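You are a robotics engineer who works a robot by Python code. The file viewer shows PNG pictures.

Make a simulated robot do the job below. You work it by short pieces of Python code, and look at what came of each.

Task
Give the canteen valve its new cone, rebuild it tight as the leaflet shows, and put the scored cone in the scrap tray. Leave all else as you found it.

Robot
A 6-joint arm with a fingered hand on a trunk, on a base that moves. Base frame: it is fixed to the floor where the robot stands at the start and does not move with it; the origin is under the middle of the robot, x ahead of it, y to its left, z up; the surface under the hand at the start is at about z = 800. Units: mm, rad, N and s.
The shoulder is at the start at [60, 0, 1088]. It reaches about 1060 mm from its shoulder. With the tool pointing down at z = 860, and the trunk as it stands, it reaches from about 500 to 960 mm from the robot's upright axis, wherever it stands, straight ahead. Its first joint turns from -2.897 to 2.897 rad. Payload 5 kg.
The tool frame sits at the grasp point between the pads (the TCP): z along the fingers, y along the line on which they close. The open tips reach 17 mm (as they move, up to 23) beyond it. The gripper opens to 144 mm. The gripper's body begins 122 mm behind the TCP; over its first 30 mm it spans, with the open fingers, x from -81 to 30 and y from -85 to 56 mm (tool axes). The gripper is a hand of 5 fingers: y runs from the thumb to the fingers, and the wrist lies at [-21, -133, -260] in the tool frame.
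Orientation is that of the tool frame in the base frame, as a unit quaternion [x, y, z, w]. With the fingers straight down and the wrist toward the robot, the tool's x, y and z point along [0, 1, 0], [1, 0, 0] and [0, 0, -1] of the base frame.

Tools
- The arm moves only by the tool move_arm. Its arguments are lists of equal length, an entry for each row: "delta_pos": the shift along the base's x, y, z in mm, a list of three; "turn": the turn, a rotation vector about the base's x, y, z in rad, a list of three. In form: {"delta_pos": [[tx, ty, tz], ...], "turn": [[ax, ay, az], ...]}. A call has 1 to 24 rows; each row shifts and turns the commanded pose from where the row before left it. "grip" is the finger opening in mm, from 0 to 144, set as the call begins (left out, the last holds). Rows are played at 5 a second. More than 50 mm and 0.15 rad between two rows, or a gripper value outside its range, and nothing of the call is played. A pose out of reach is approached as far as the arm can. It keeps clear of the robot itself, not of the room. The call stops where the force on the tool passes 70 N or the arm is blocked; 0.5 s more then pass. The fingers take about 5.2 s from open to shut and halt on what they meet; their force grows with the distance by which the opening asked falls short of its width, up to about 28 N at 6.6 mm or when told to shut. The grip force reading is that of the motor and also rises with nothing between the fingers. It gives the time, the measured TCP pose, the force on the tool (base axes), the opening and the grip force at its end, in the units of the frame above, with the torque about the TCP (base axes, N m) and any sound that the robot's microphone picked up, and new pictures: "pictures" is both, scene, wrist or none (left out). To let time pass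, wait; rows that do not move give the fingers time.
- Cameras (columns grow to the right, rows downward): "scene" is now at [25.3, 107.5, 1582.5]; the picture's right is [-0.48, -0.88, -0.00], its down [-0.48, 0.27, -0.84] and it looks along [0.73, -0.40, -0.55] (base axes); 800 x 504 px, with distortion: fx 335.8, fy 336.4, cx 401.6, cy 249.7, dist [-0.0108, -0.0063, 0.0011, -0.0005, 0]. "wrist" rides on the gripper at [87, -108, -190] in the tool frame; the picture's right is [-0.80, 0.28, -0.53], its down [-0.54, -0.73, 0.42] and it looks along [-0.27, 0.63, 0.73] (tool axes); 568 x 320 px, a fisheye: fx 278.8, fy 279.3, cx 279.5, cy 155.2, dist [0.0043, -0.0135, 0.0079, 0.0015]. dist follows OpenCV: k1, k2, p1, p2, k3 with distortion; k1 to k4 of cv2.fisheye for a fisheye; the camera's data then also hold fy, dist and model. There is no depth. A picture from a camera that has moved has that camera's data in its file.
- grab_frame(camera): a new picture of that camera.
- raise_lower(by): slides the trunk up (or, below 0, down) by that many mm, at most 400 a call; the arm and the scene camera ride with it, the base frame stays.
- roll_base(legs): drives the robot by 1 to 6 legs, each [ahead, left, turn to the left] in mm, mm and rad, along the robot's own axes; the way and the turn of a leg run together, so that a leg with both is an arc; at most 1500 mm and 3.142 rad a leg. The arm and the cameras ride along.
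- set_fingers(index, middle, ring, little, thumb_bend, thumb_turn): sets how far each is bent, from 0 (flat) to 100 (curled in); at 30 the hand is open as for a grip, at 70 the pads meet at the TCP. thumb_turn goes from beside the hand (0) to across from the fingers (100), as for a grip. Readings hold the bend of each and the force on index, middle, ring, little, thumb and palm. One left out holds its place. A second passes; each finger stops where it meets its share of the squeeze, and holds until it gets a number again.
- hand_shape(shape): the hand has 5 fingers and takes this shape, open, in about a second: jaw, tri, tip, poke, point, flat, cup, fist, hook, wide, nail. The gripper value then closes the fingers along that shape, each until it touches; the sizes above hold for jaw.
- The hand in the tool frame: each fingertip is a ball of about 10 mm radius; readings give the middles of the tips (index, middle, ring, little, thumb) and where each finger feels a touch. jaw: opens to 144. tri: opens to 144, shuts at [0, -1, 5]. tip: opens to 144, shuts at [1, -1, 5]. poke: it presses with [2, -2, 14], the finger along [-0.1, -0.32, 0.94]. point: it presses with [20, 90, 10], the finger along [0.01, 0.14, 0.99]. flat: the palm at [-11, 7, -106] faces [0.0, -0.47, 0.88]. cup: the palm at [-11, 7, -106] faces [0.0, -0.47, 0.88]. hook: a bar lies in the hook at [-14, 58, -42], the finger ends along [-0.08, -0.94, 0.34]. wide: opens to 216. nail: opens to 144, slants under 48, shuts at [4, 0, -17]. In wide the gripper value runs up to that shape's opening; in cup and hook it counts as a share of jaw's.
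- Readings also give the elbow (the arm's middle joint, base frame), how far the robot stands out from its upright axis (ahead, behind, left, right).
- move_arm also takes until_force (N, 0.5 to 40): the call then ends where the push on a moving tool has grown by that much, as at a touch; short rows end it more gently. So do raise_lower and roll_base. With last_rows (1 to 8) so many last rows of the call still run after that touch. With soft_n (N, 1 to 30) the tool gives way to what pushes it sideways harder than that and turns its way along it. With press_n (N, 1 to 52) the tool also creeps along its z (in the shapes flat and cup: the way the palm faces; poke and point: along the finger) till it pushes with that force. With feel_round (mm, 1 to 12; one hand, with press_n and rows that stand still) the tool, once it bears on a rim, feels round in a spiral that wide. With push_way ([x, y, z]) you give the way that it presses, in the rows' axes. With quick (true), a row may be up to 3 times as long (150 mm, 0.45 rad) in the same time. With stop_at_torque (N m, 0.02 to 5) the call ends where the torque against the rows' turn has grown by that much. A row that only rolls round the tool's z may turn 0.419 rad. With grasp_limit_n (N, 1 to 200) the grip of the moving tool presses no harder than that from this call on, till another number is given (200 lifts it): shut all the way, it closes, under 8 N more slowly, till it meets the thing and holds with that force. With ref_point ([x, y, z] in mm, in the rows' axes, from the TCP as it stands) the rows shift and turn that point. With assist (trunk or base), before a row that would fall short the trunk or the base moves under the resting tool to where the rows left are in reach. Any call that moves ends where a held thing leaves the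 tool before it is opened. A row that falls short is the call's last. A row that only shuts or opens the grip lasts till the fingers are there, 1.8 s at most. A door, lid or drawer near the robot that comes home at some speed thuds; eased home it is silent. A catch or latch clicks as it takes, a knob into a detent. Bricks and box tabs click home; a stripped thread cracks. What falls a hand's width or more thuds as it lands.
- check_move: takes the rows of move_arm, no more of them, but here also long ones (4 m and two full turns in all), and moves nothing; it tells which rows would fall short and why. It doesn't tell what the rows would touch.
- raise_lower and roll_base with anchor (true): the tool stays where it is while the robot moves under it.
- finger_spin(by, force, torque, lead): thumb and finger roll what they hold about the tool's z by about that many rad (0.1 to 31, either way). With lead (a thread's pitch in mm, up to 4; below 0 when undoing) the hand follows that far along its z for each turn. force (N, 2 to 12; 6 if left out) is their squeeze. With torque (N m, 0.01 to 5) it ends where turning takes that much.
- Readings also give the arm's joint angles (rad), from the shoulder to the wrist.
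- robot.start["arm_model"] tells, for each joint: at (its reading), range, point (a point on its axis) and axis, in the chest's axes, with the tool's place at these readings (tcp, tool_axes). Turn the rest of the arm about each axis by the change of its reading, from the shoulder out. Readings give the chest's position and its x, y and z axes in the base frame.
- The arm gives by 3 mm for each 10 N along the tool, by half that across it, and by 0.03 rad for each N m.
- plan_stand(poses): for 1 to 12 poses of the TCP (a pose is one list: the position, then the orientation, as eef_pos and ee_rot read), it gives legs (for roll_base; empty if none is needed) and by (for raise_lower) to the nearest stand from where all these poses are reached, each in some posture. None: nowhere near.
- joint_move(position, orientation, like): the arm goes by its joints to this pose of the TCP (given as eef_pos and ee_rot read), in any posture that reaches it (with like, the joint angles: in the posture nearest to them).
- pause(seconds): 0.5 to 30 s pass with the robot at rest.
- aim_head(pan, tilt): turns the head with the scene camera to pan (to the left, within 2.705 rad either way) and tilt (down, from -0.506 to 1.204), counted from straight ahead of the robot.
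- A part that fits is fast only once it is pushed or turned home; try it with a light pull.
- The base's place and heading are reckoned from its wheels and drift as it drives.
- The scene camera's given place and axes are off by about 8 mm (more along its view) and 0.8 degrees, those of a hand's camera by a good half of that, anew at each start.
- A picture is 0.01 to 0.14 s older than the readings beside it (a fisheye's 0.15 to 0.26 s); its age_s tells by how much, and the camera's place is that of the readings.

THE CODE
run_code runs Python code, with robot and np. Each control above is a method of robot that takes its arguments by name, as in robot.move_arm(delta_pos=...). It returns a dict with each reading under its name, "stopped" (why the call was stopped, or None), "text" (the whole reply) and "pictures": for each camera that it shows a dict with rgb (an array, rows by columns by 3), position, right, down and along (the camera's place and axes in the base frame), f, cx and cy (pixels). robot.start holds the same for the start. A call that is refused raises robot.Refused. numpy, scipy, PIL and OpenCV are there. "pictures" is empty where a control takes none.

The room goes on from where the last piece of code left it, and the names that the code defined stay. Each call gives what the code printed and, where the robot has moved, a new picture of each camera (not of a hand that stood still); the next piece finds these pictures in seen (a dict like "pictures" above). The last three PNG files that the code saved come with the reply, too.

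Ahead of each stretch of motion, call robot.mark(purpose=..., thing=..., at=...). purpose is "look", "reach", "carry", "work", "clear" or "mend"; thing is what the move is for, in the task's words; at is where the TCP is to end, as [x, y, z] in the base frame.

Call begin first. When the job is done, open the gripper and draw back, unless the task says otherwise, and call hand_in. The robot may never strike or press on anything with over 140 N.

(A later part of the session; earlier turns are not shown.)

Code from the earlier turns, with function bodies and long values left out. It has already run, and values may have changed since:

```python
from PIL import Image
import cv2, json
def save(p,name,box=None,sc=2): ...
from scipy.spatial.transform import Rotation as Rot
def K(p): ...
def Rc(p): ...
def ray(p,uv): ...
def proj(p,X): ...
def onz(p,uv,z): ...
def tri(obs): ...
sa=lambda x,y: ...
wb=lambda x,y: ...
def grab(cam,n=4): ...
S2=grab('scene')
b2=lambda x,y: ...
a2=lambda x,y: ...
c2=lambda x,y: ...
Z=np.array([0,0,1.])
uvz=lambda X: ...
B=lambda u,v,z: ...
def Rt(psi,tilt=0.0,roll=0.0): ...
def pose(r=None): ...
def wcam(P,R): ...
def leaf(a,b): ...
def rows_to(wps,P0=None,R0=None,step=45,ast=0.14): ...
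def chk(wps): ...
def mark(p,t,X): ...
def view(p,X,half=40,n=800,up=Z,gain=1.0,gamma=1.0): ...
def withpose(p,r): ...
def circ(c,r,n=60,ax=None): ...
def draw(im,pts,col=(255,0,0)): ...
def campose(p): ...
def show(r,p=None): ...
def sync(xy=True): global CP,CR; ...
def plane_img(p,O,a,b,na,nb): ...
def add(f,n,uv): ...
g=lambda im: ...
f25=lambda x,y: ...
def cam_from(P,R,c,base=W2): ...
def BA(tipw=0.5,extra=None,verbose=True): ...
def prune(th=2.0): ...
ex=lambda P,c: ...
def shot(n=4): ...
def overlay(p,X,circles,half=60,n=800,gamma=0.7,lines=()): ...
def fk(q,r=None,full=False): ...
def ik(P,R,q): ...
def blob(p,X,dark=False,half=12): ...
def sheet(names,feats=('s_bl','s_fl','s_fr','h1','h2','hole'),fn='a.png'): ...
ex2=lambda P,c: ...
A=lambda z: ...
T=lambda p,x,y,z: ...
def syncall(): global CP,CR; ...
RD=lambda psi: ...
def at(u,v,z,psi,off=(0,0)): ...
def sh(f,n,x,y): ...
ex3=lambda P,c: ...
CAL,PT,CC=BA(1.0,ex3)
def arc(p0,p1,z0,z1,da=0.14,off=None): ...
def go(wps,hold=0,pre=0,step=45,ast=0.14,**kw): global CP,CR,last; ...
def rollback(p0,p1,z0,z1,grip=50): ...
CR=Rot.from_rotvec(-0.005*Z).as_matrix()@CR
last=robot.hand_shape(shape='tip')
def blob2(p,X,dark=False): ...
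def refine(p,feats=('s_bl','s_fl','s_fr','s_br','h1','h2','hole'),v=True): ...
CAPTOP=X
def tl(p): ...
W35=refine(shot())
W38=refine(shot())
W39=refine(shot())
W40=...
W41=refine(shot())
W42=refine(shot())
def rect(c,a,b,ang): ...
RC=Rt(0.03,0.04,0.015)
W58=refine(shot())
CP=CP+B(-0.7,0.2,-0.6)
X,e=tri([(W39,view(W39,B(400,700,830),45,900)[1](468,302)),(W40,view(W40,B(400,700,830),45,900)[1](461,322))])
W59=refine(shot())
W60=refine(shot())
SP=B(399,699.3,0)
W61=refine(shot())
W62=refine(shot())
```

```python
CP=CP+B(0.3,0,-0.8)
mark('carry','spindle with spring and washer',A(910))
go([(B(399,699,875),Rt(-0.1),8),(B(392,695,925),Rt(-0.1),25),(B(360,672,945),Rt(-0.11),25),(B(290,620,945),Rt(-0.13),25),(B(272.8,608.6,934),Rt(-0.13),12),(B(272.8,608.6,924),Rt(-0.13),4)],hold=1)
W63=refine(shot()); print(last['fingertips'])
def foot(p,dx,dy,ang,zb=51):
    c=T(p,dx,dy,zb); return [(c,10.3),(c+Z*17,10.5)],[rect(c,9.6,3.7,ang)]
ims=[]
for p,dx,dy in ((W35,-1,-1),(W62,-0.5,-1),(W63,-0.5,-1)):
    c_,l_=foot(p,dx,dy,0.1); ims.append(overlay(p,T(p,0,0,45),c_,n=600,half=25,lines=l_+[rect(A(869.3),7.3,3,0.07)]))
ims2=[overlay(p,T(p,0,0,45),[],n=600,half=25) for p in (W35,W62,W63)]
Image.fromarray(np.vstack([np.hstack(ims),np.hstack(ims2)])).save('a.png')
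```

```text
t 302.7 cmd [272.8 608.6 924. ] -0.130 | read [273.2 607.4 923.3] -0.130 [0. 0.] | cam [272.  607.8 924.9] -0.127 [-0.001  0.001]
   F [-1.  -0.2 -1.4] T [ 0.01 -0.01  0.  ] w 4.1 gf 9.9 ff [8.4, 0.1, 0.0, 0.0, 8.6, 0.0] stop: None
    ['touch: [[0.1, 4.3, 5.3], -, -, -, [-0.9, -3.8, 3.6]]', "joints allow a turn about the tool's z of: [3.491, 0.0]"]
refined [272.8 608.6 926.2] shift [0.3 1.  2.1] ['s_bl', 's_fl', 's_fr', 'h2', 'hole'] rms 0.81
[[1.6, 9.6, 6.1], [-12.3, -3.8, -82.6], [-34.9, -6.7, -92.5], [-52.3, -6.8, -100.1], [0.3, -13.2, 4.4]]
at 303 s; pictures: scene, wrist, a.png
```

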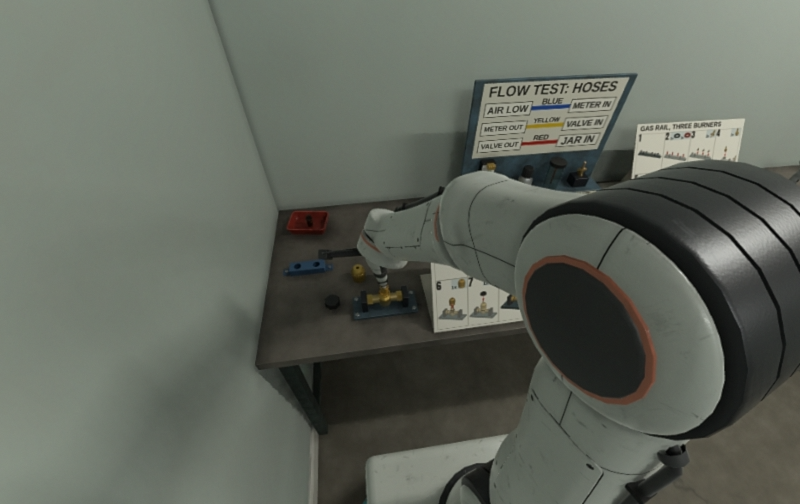

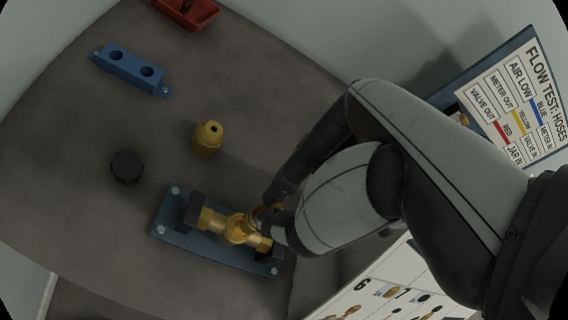

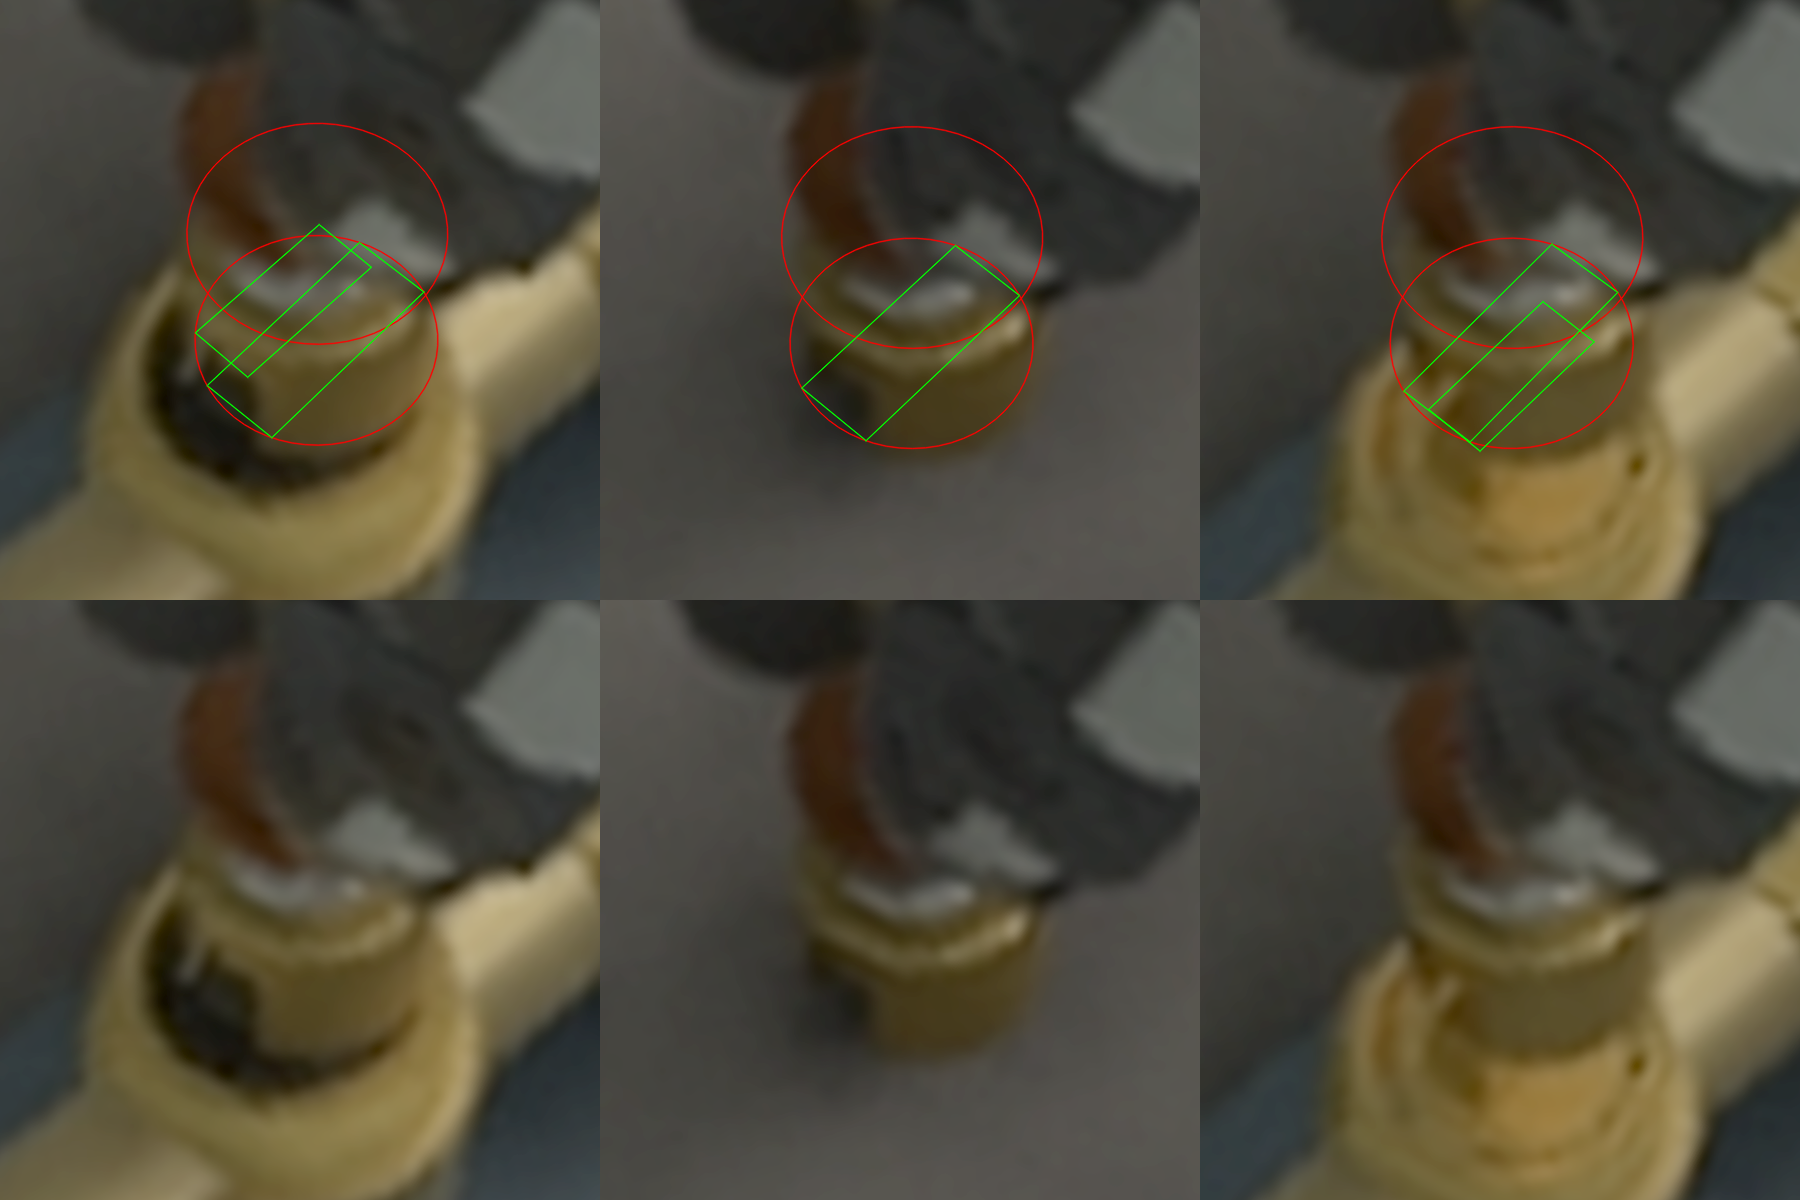

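```python
go([(B(272.6,609.5,922),Rt(-0.13),1.2),(B(272.6,609.5,905),Rt(-0.13),1.2)],until_force=3)
W64=refine(shot()); print(last['fingertips'])
Image.fromarray(np.hstack([overlay(p,T(p,0,0,40),[],n=900,half=30) for p in (W35,W64)])).save('a.png')
```

```text
t 306.4 cmd [272.6 609.5 905. ] -0.130 | read [273.5 608.1 910.7] -0.130 [0.001 0.003] | cam [273.1 608.6 910.2] -0.128 [-0.001  0.001]
   F [0.3 1.2 0.6] T [-0.06  0.02  0.01] w 4.1 gf 10.0 ff [9.0, 0.0, 0.1, 0.0, 8.6, 0.0] stop: stopped in row 16: the force on the tool changed by as much as was asked; the commanded pose now lies on the row's line, as far along as the tool got
    ['touch: [[-0.2, 4.1, 5.7], -, -, -, [-0.4, -3.8, 4.0]]', "joints allow a turn about the tool's z of: [3.491, 0.0]", "stopped in row 16: the force on the tool changed by as much as was asked; the commanded pose now lies on the row's line, as far along as the tool got"]
refined [272.9 608.7 910.5] shift [-0.4  0.3 -0. ] ['s_bl', 's_fl', 's_fr', 'h1', 'h2', 'hole'] rms 0.37
[[1.6, 9.6, 6.1], [-12.3, -3.8, -82.6], [-34.9, -6.7, -92.5], [-52.3, -6.8, -100.1], [0.3, -13.2, 4.4]]
at 306 s; pictures: scene, wrist, a.png
```

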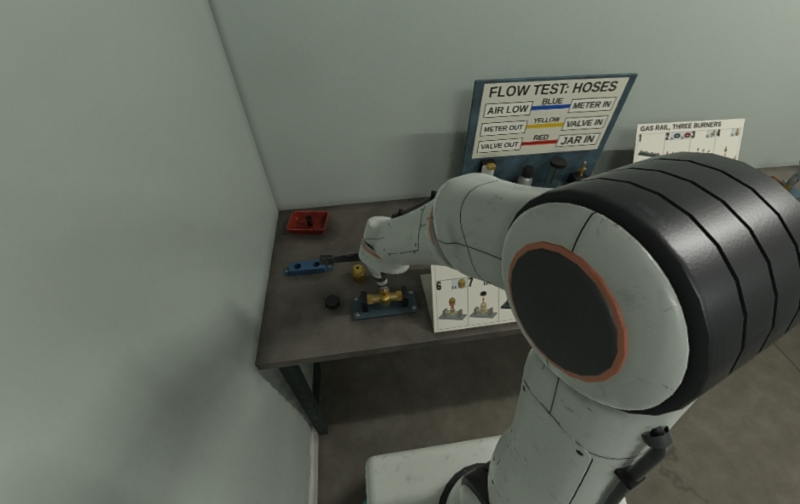

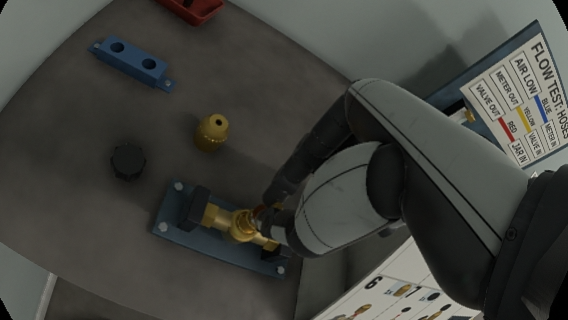

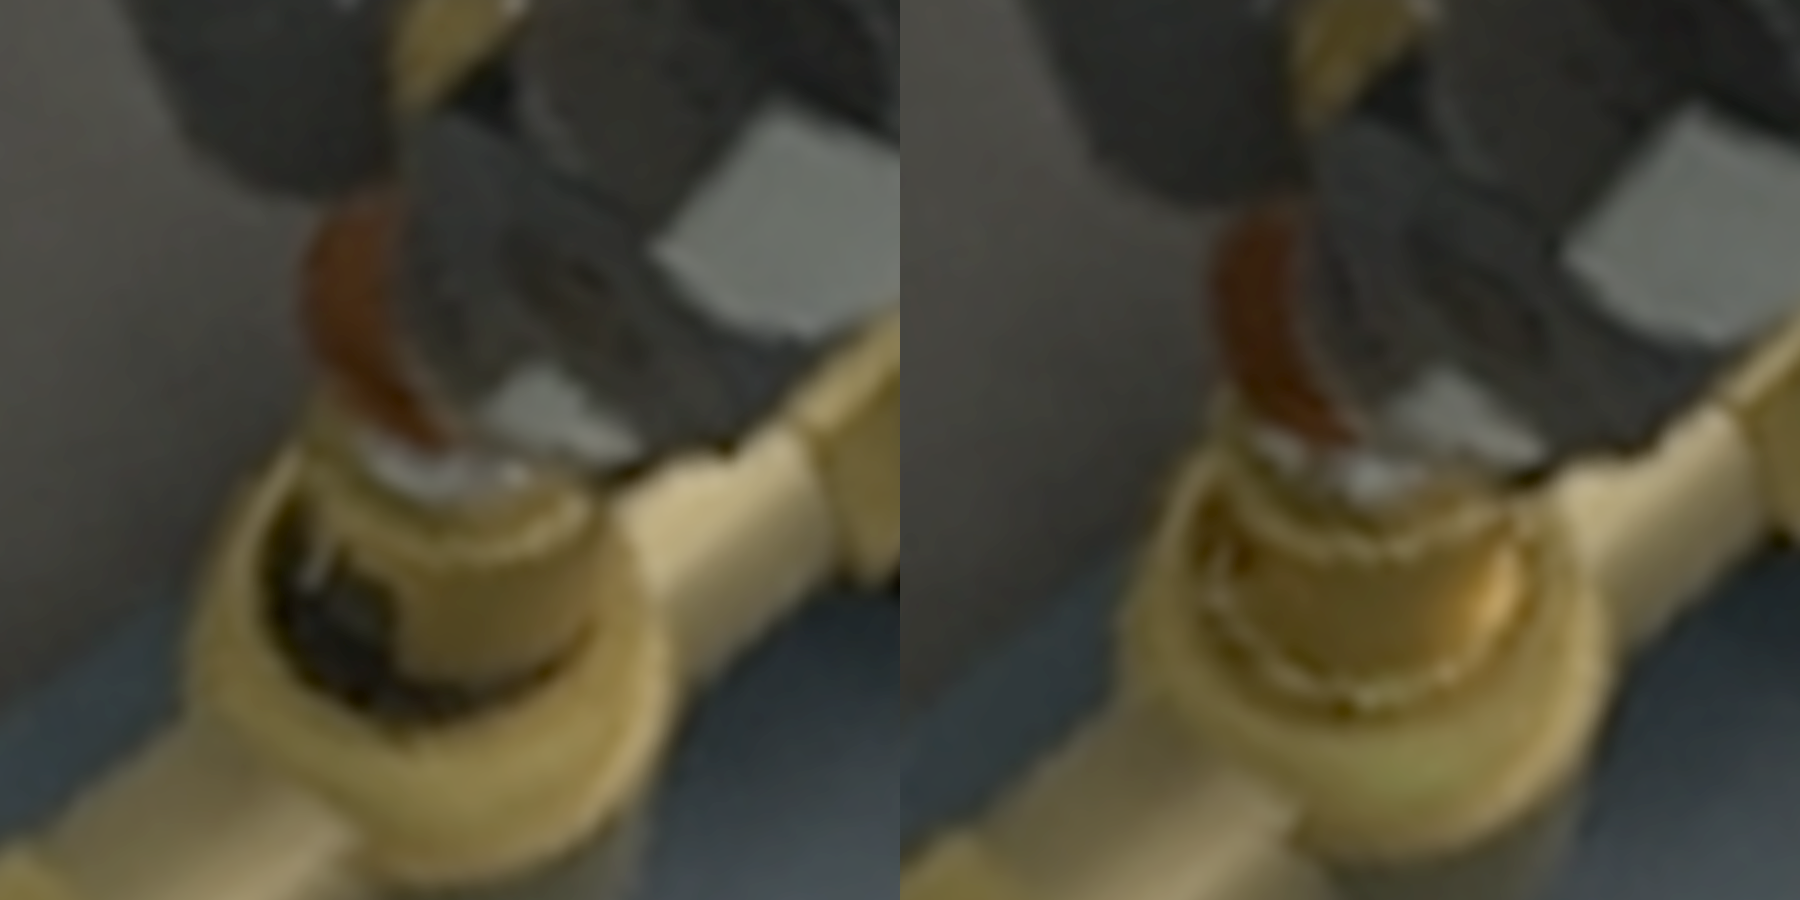

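```python
sync(False)
mark('clear','spindle with spring and washer',A(950))
go([],hold=5,grip=38)
W65=refine(shot())
go([(B(272.6,609.3,935),Rt(-0.13),9),(B(276,613,952),Rt(-0.14),20)])
W66=refine(shot())
mark('reach','cap',B(338,714,829))
go([(B(325,680,952),Rt(-0.25))],step=30)
W67=refine(shot())
last=robot.hand_shape(shape='tri')
cs=[(A(916.5),4),(A(890),11)]
Image.fromarray(np.hstack([overlay(p,A(885),cs,n=600,half=35) for p in (W65,W66,W67)])).save('a.png')
Image.fromarray(np.hstack([overlay(p,CAPTOP,[(CAPTOP,4.5),(CAPTOP,12)],n=600,half=35) for p in (W65,W66,W67)])).save('b.png')
```

```text
t 308.6 cmd [272.6 609.5 910.5] -0.130 | read [273.5 607.9 910.6] -0.130 [0. 0.] | cam [273.1 608.5 910.1] -0.129 [-0.001  0.   ]
   F [0.4 0.1 0.5] T [ 0.    0.   -0.01] w 39.3 gf 0.1 ff [0.0, 0.0, 0.0, 0.0, 0.0, 0.1] stop: None
    ['mean force: [0.11, 0.06, 0.13]', "joints allow a turn about the tool's z of: [3.491, 0.0]"]
refined [273.  608.7 910.4] shift [-0.3  0.5  0.1] ['s_bl', 's_fl', 's_fr', 'h1', 'h2', 'hole'] rms 0.43
t 309.8 cmd [276. 613. 952.] -0.140 | read [277.7 612.4 951.8] -0.139 [-0.001  0.002] | cam [274.6 611.2 951.8] -0.140 [-0.001  0.001]
   F [ 0.3  0.4 -0.6] T [ 0.01 -0.01 -0.02] w 39.3 gf 0.0 ff [0.0, 0.0, 0.1, 0.1, 0.0, 0.0] stop: None
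    ["joints allow a turn about the tool's z of: [3.491, 0.0]"]
refined [275.3 611.5 951.7] shift [-0.8 -0.3 -0.1] ['s_bl', 's_fl', 's_fr', 'h1', 'h2', 'hole'] rms 0.42
t 310.8 cmd [325. 680. 952.] -0.250 | read [325.8 679.4 952. ] -0.243 [-0.004 -0.002] | cam [325.4 680.1 950.6] -0.243 [-0.006 -0.004]
   F [-0.5 -0.1 -0.6] T [0.01 0.01 0.  ] w 38.8 gf 0.0 ff [0.0, 0.0, 0.0, 0.1, 0.1, 0.0] stop: None
    ["joints allow a turn about the tool's z of: [3.316, -0.175]"]
refined [324.8 678.6 951. ] shift [-0.7 -1.2 -0.3] ['s_bl', 's_fl', 'h1', 'h2', 'hole'] rms 0.52
at 312 s; pictures: scene, wrist, a.png, b.png
```

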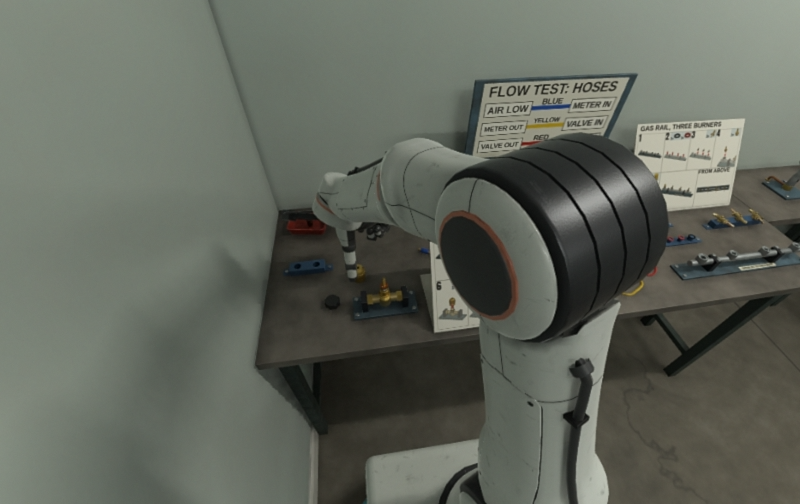

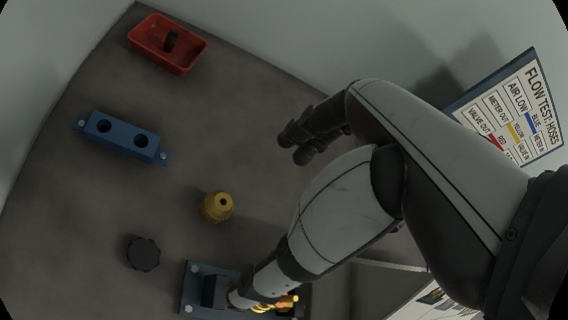

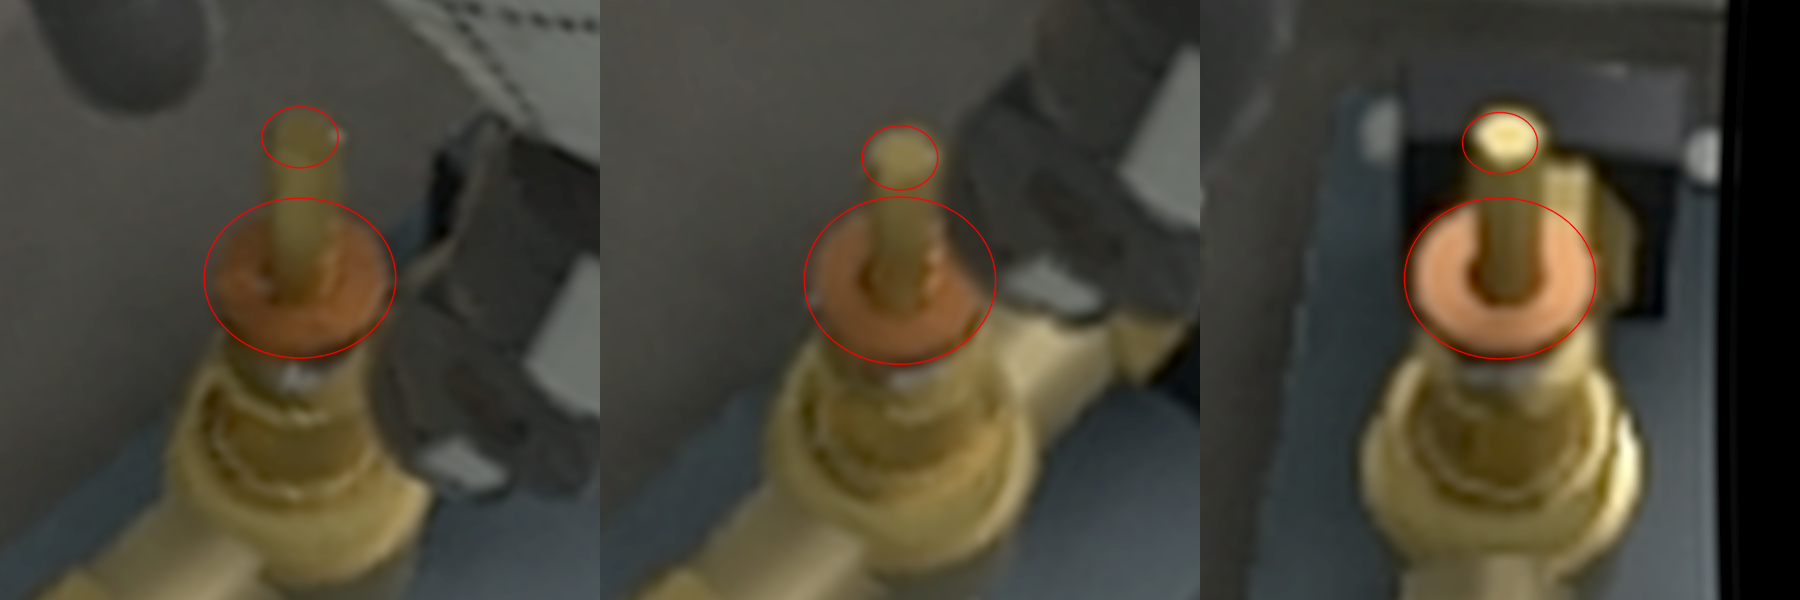

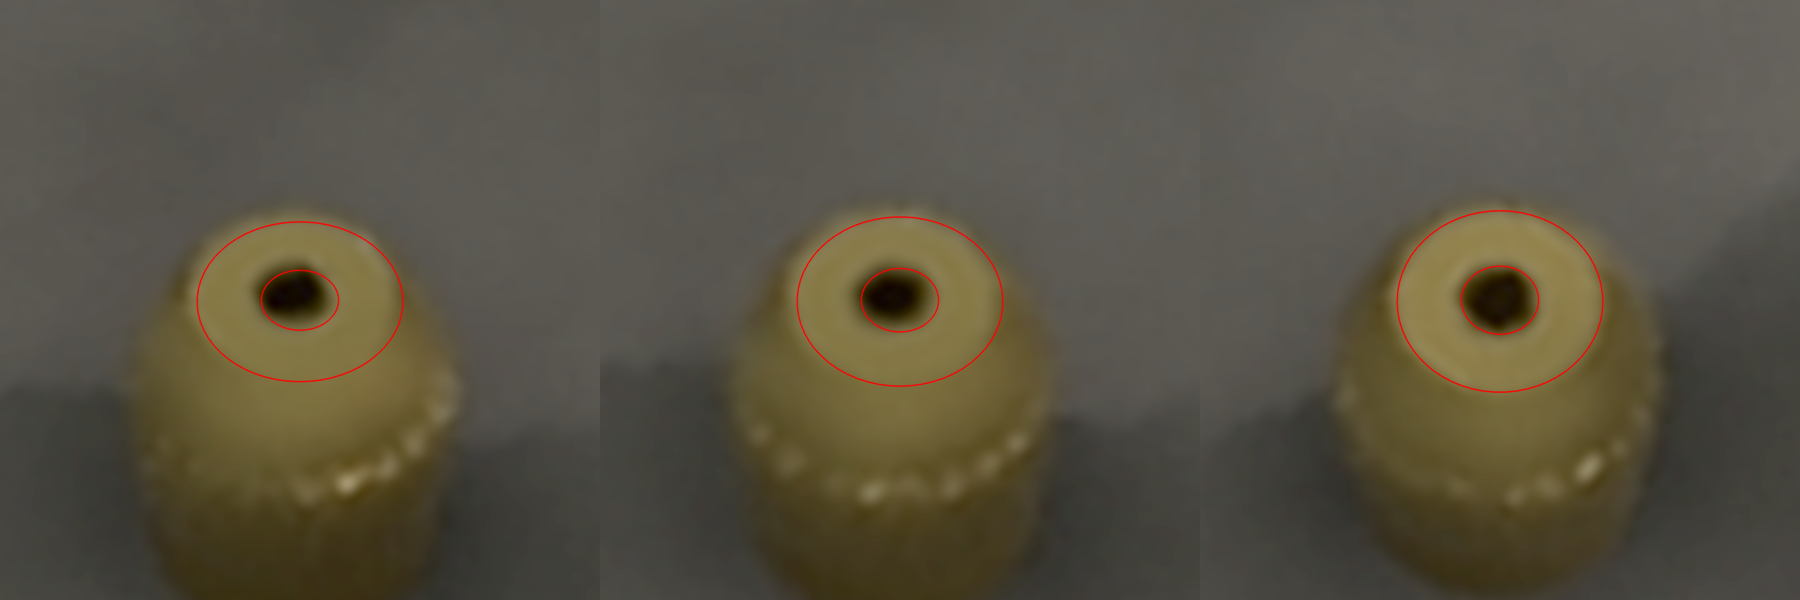

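```python
CR=Rot.from_rotvec(0.004*Z).as_matrix()@CR; CP=CP+B(0,-0.8,-0.5)
OFF=(-1,1.2)
go([at(337.3,714.7,905,-0.3,OFF)+(6,),at(337.3,714.7,829.5,-0.3,OFF)+(9,)],grip=54)
W68=refine(shot())
go([],hold=7,grip=20,grasp_limit_n=16); print(last['fingertips'])
W69=refine(shot())
Image.fromarray(np.hstack([overlay(p,B(337.3,714.7,825),[(B(337.3,714.7,844.5),4.4),(B(337.3,714.7,844.5),12),(B(337.3,714.7,800),18)],n=900,half=45,lines=[(T(p,0,0,-30),T(p,0,0,30))]) for p in (W68,W69)])).save('a.png')
```

```text
t 316.1 cmd [338.6 713.8 829.5] -0.300 | read [339.1 714.  829.1] -0.300 [-0.001 -0.003] | cam [338.6 713.2 829.9] -0.300 [-0.005 -0.002]
   F [-0.8  0.   0.1] T [-0.02 -0.02 -0.02] w 55.5 gf 0.1 ff [0.0, 0.0, 0.0, 0.1, 0.1, 0.0] stop: None
    ["joints allow a turn about the tool's z of: [3.316, -0.349]"]
refined [339.3 713.4 828.9] shift [ 0.4 -0.3 -0.6] ['s_bl', 's_br', 'h1', 'h2', 'hole'] rms 0.86
t 318.6 cmd [338.6 713.8 829.5] -0.300 | read [339.1 714.  828.6] -0.300 [-0.001 -0.003] | cam [338.5 713.1 829.4] -0.300 [-0.005 -0.002]
   F [ 0.4 -0.4 -0.8] T [-0.   -0.03  0.  ] w 19.4 gf 0.0 ff [0.0, 0.1, 0.0, 0.0, 0.1, 0.0] stop: None
    ['mean force: [0.16, 0.01, -0.01]', "joints allow a turn about the tool's z of: [3.316, -0.349]"]
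[[11.6, 20.3, 4.5], [-12.0, 20.0, 5.0], [-34.7, -9.7, -78.1], [-51.4, -11.1, -87.4], [0.2, -20.8, 4.5]]
refined [339.3 713.4 829.3] shift [ 0.5 -0.2  0.3] ['s_bl', 's_br', 'h1', 'h2', 'hole'] rms 0.94
at 319 s; pictures: scene, wrist, a.png
```

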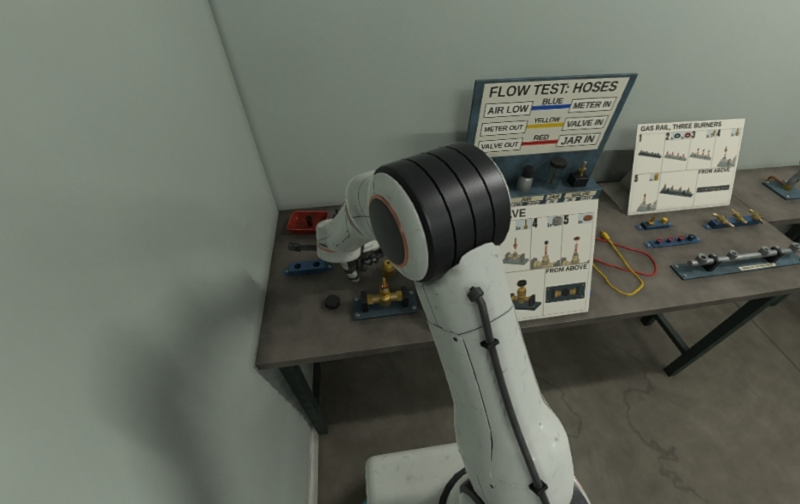

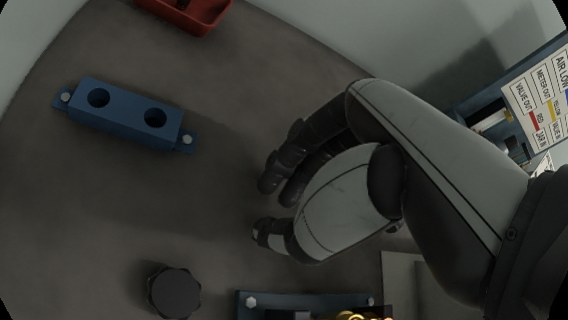

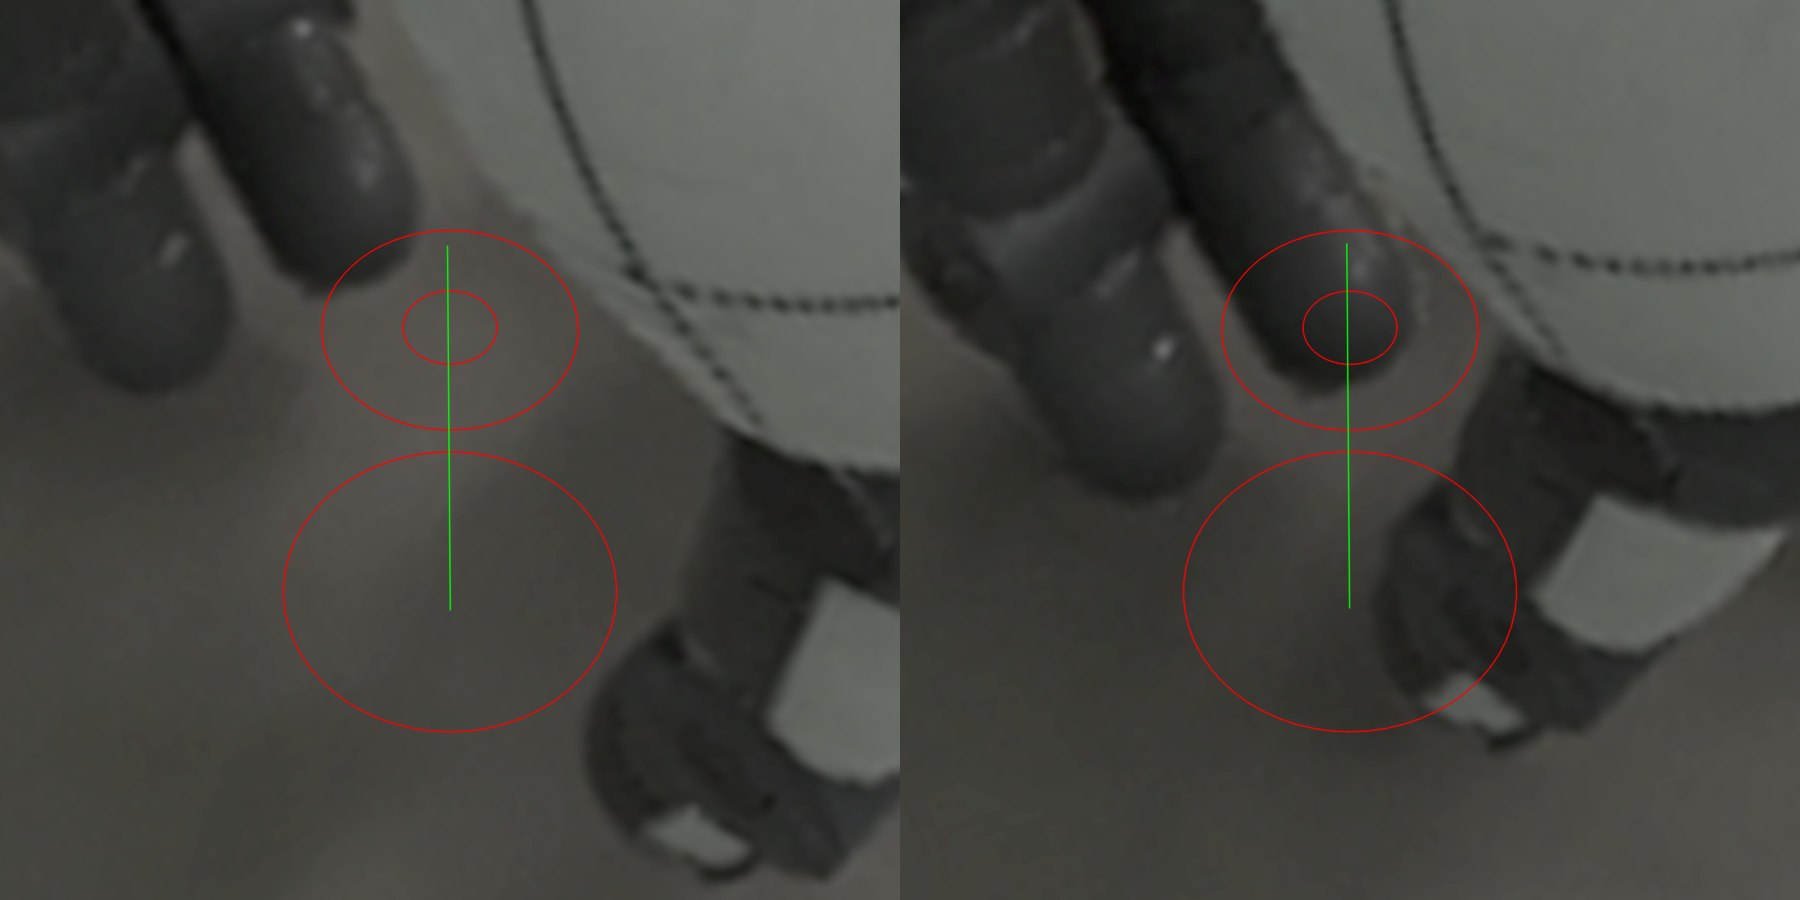

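```python
S6=grab('scene'); save(S6,'a.png',(315,225,445,330),10)
save(W68,'b.png',None,2.5)
print(last['text'])
q=dict(CC['S2']); print(S6['position'],S2['position'],S6['along'],S2['along'])
print(uvz(onz(q,(388,266),822)))
```

```text
clock: 318.6
eef_pos: [733.0, -295.8, 828.6]
ee_rot: [0.976, 0.22, -0.001, -0.001]
contact_force: [0.0, 0.6, -0.8]
mean force: [0.16, 0.01, -0.01]
wrist_torque: [-0.02, 0.02, 0.0]
width: 19.4
gripper_force: 0.0
shape: tri
bend: [65.0, 65.0, 95.0, 96.0, 65.0, 100.0]
finger forces: [0.0, 0.1, 0.0, 0.0, 0.1, 0.0]
fingertips: [[11.6, 20.3, 4.5], [-12.0, 20.0, 5.0], [-34.7, -9.7, -78.1], [-51.4, -11.1, -87.4], [0.2, -20.8, 4.5]]
joint angles: [-0.403, 0.522, 0.0, 1.906, -1.278, 0.515, 1.573]
elbow: [386.6, -59.0, 1375.5]
joints allow a turn about the tool's z of: [3.316, -0.349]
trunk travel left (down, up): [-497.0, 93.0]
robot x, y, heading: [152.4, 67.2, -0.823]
stands out: [735.0, 319.0, 321.0, 319.0]
chest position: [152.9, 68.2, 1087.1]
chest axes: [[0.6787, -0.7344, -0.0012], [0.7344, 0.6787, -0.001], [0.0015, -0.0002, 1.0]]
head pan, tilt: [-0.15, 0.799]
[ 276.3  145.5 1562. ] [ 272.9  145.2 1562.3] [ 0.39  -0.577 -0.718] [ 0.392 -0.577 -0.717]
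[248.361 727.567 822.   ]
at 319 s; pictures: a.png, b.png
```

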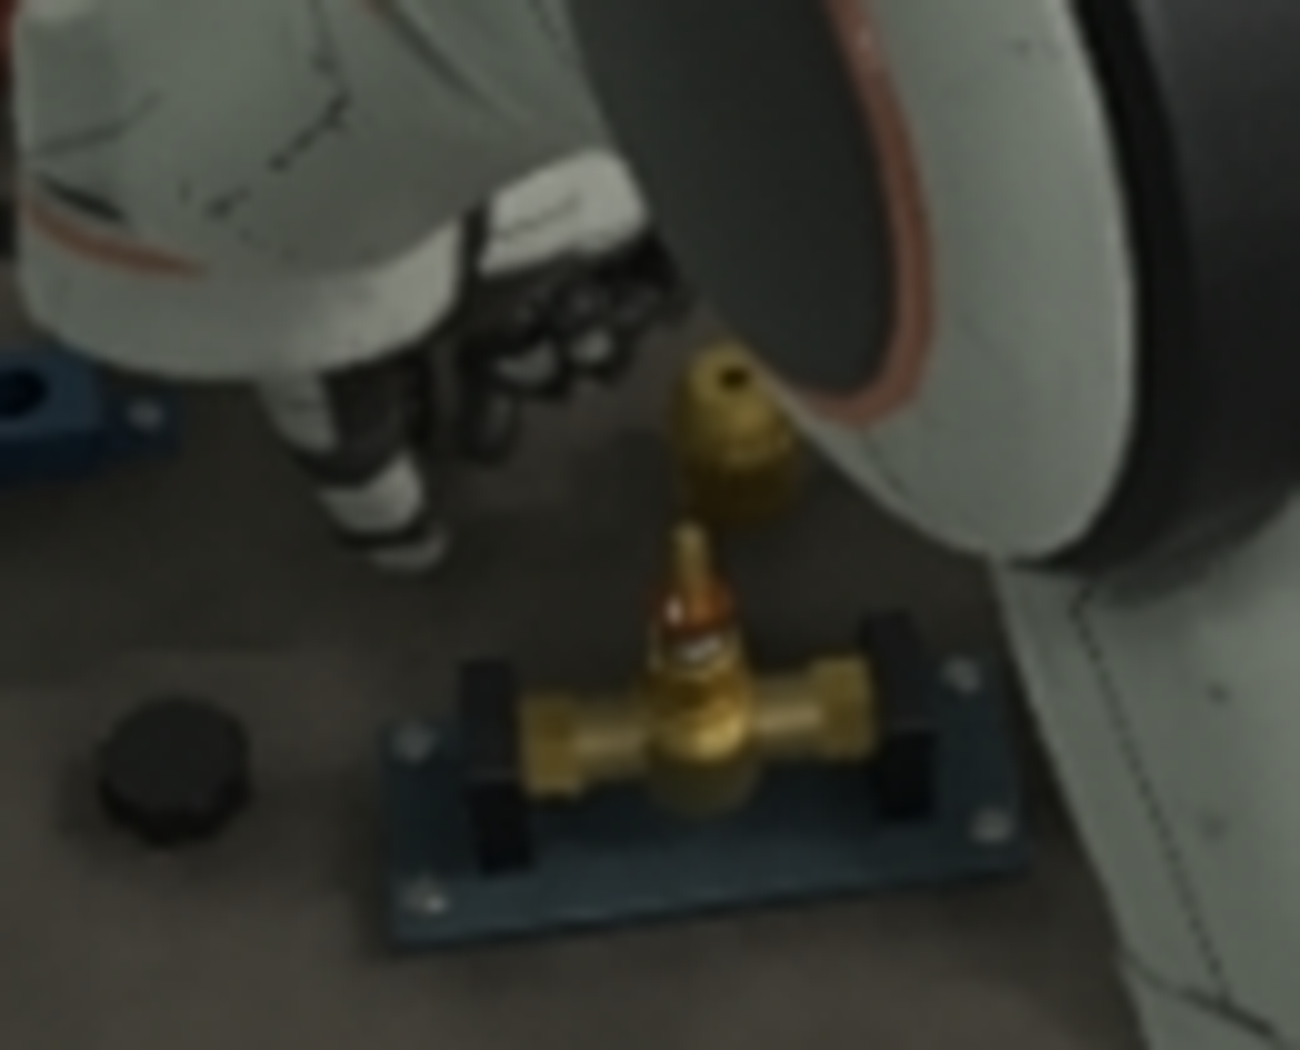

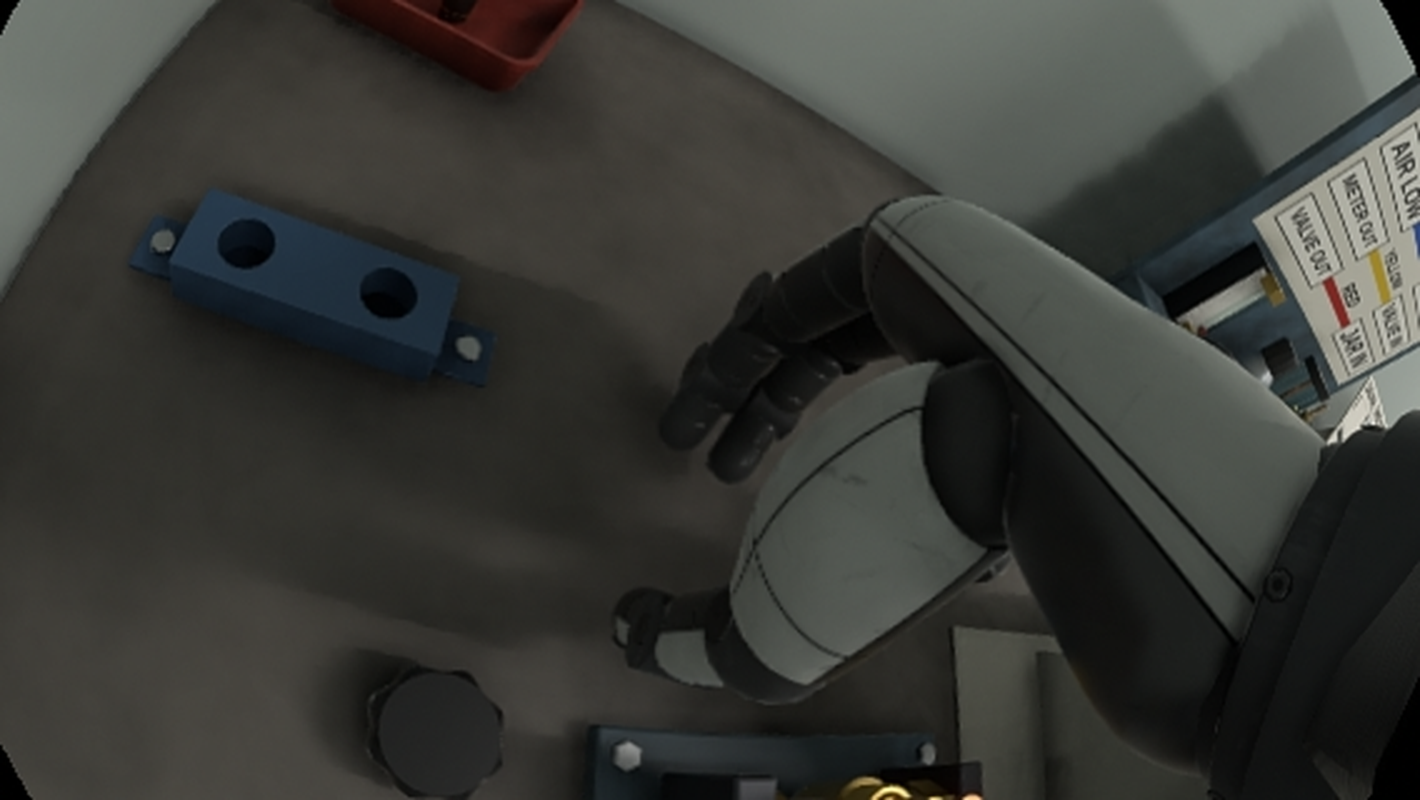

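```python
C2=uvz(onz(q,(315+73.5-.45,225+37.7-.45),844.5)); C1=uvz(onz(q,(345+12.5-.45,255+12.7-.45),844.5)); print(C1,C2)
cu,cv=C2[:2]-C1[:2]+np.array([337.3,714.7]); print(cu,cv)
mark('mend','cap (has shifted; reach anew)',B(cu,cv,829))
go([(B(336,714,872),Rt(-0.3),15),(B(310,718,890),Rt(-0.33),18),at(cu,cv,880,-0.4,OFF)+(20,)],grip=56)
W70=refine(shot())
Image.fromarray(overlay(W70,B(cu,cv,825),[(B(cu,cv,844.5),4.4),(B(cu,cv,844.5),12),(B(cu,cv,800),18)],n=900,half=45)).save('a.png')
```

```text
[336.566 715.394 844.5  ] [248.212 722.074 844.5  ]
248.94515804968887 721.3808252825137
t 320.9 cmd [250.3 720.7 880. ] -0.400 | read [249.6 721.8 879.4] -0.396 [ 0.003 -0.005] | cam [250.2 720.5 878.4] -0.398 [ 0.003 -0.006]
   F [-0.2  0.1 -0.7] T [-0.02 -0.02 -0.02] w 56.3 gf 0.2 ff [0.1, 0.0, 0.0, 0.0, 0.1, 0.1] stop: None
    ["joints allow a turn about the tool's z of: [3.316, -0.349]"]
refined [249.8 721.4 878.6] shift [-0.1  0.3 -0.3] ['s_bl', 's_br', 'h2', 'hole'] rms 0.58
at 321 s; pictures: scene, wrist, a.png
```

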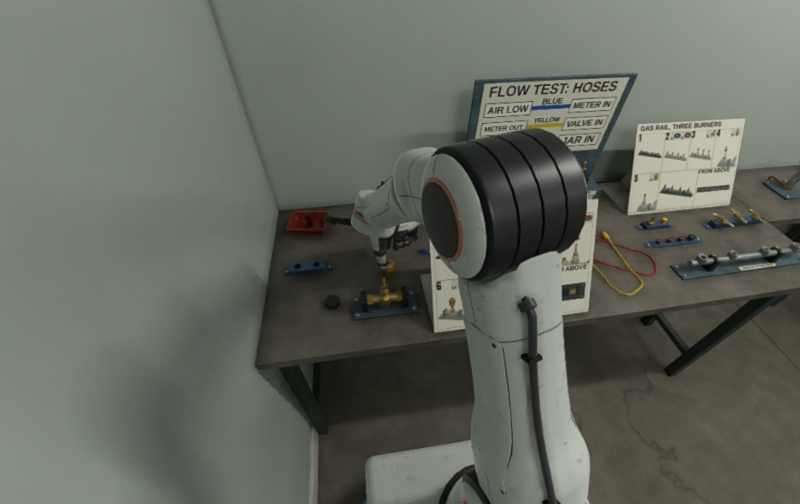

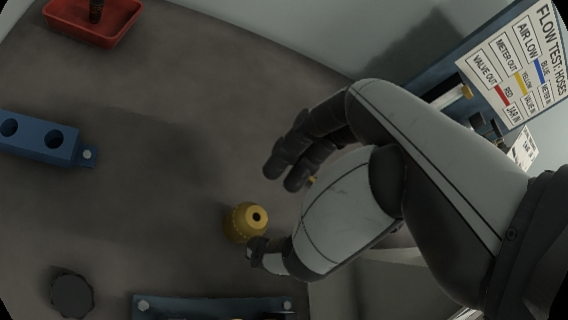

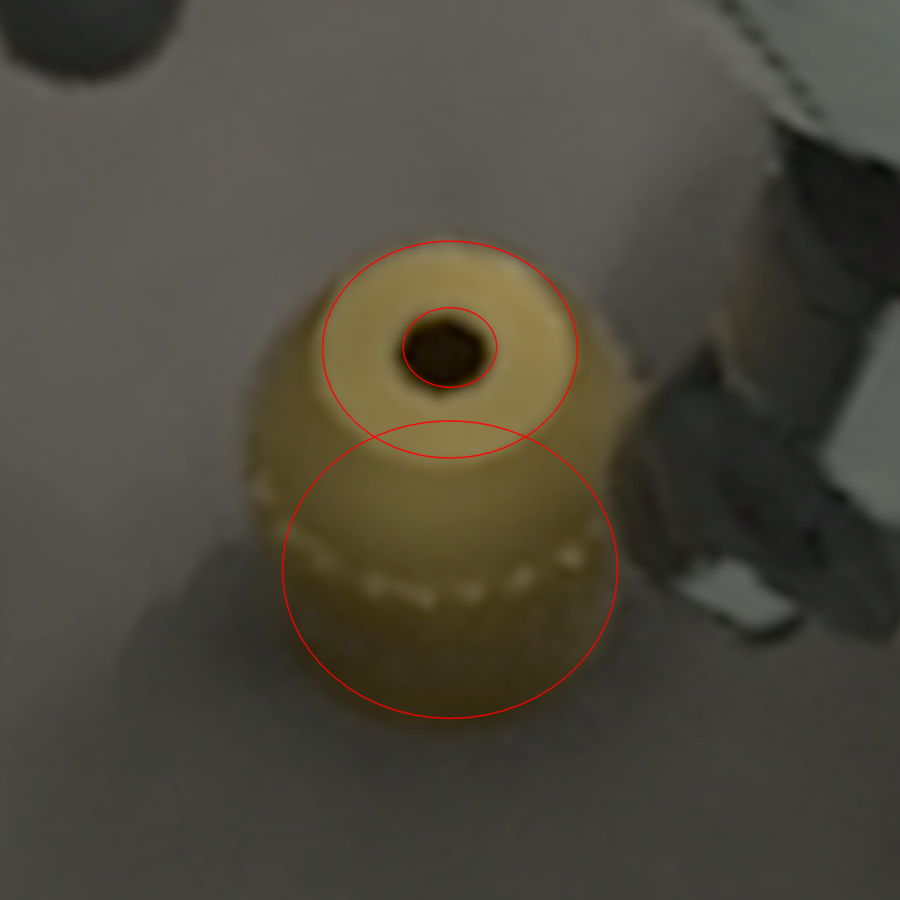

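```python
cu,cv=uvz(onz(W70,view(W70,B(cu,cv,825),45,900)[1](444,355),844.5))[:2]; print(cu,cv)
CR=Rot.from_rotvec(np.cross(-Z,B(0.002,-0.004,0))).as_matrix()@CR; CP=CP+B(-0.4,0.5,-0.8)
def hole_px(p,X,half=12):
    im,bk,fw=view(p,X,half,240); g_=cv2.GaussianBlur(im.astype(np.float32).sum(2),(0,0),3)
    yy,xx=np.mgrid[:240,:240]; m=np.hypot(xx-120,yy-120)<85
    lo=g_[m].min(); hi=np.median(g_[m]); mk=(g_<(lo+hi)/2)&m
    return bk(xx[mk].mean(),yy[mk].mean()),hi-lo
mark('reach','cap',B(cu,cv,829))
go([at(cu,cv,829.5,-0.4,OFF)+(10,)],until_force=5)
W71=refine(shot()); uv,c_=hole_px(W71,B(cu,cv,844.5)); print(uvz(onz(W71,uv,844.5)),c_)
if c_>60 and not last['stopped']:
    go([],hold=7,grip=20,grasp_limit_n=16); print(last['fingertips'])
W72=refine(shot())
Image.fromarray(np.hstack([overlay(p,B(cu,cv,825),[(B(cu,cv,844.5),4.4),(B(cu,cv,844.5),12),(B(cu,cv,800),18)],n=900,half=45,lines=[(T(p,0,0,-30),T(p,0,0,30))]) for p in (W71,W72)])).save('a.png')
```

```text
249.99576573489213 721.3576350995824
t 323.2 cmd [251.4 720.6 829.5] -0.400 | read [251.3 721.  829.9] -0.404 [-0.     0.004] | cam [251.9 719.3 829.6] -0.405 [-0.003 -0.   ]
   F [ 0.8 -0.5 -0.2] T [ 0.04 -0.02  0.01] w 56.3 gf 0.2 ff [0.0, 0.0, 0.0, 0.1, 0.1, 0.1] stop: None
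    ["joints allow a turn about the tool's z of: [3.316, -0.349]"]
refined [251.9 720.7 832.2] shift [0.3 0.5 2.4] ['s_bl', 's_br', 'h2', 'hole'] rms 1.13
[249.914 721.517 844.5  ] 136.48622
t 325.4 cmd [251.4 720.6 829.5] -0.400 | read [251.3 720.7 830.3] -0.404 [-0.     0.004] | cam [251.7 719.1 829.9] -0.405 [-0.003  0.001]
   F [ 0.9 -0.3 -0.8] T [0.02 0.01 0.  ] w 31.6 gf 16.3 ff [5.4, 7.0, 0.0, 0.1, 13.2, 0.0] stop: None
    ['mean force: [0.08, -0.08, 0.36]', 'touch: [[8.3, 17.6, 4.9], [-9.8, 17.7, 5.1], -, -, [1.9, -19.2, 4.4]]', "joints allow a turn about the tool's z of: [3.316, -0.349]"]
[[13.1, 24.0, 4.7], [-13.4, 25.3, 4.7], [-36.3, -6.7, -92.9], [-51.8, -9.1, -100.1], [0.0, -27.3, 3.8]]
refined [252.  720.7 830. ] shift [ 0.5  0.8 -0.1] ['s_bl', 's_br', 'h2', 'hole'] rms 0.83
at 325 s; pictures: scene, wrist, a.png
```

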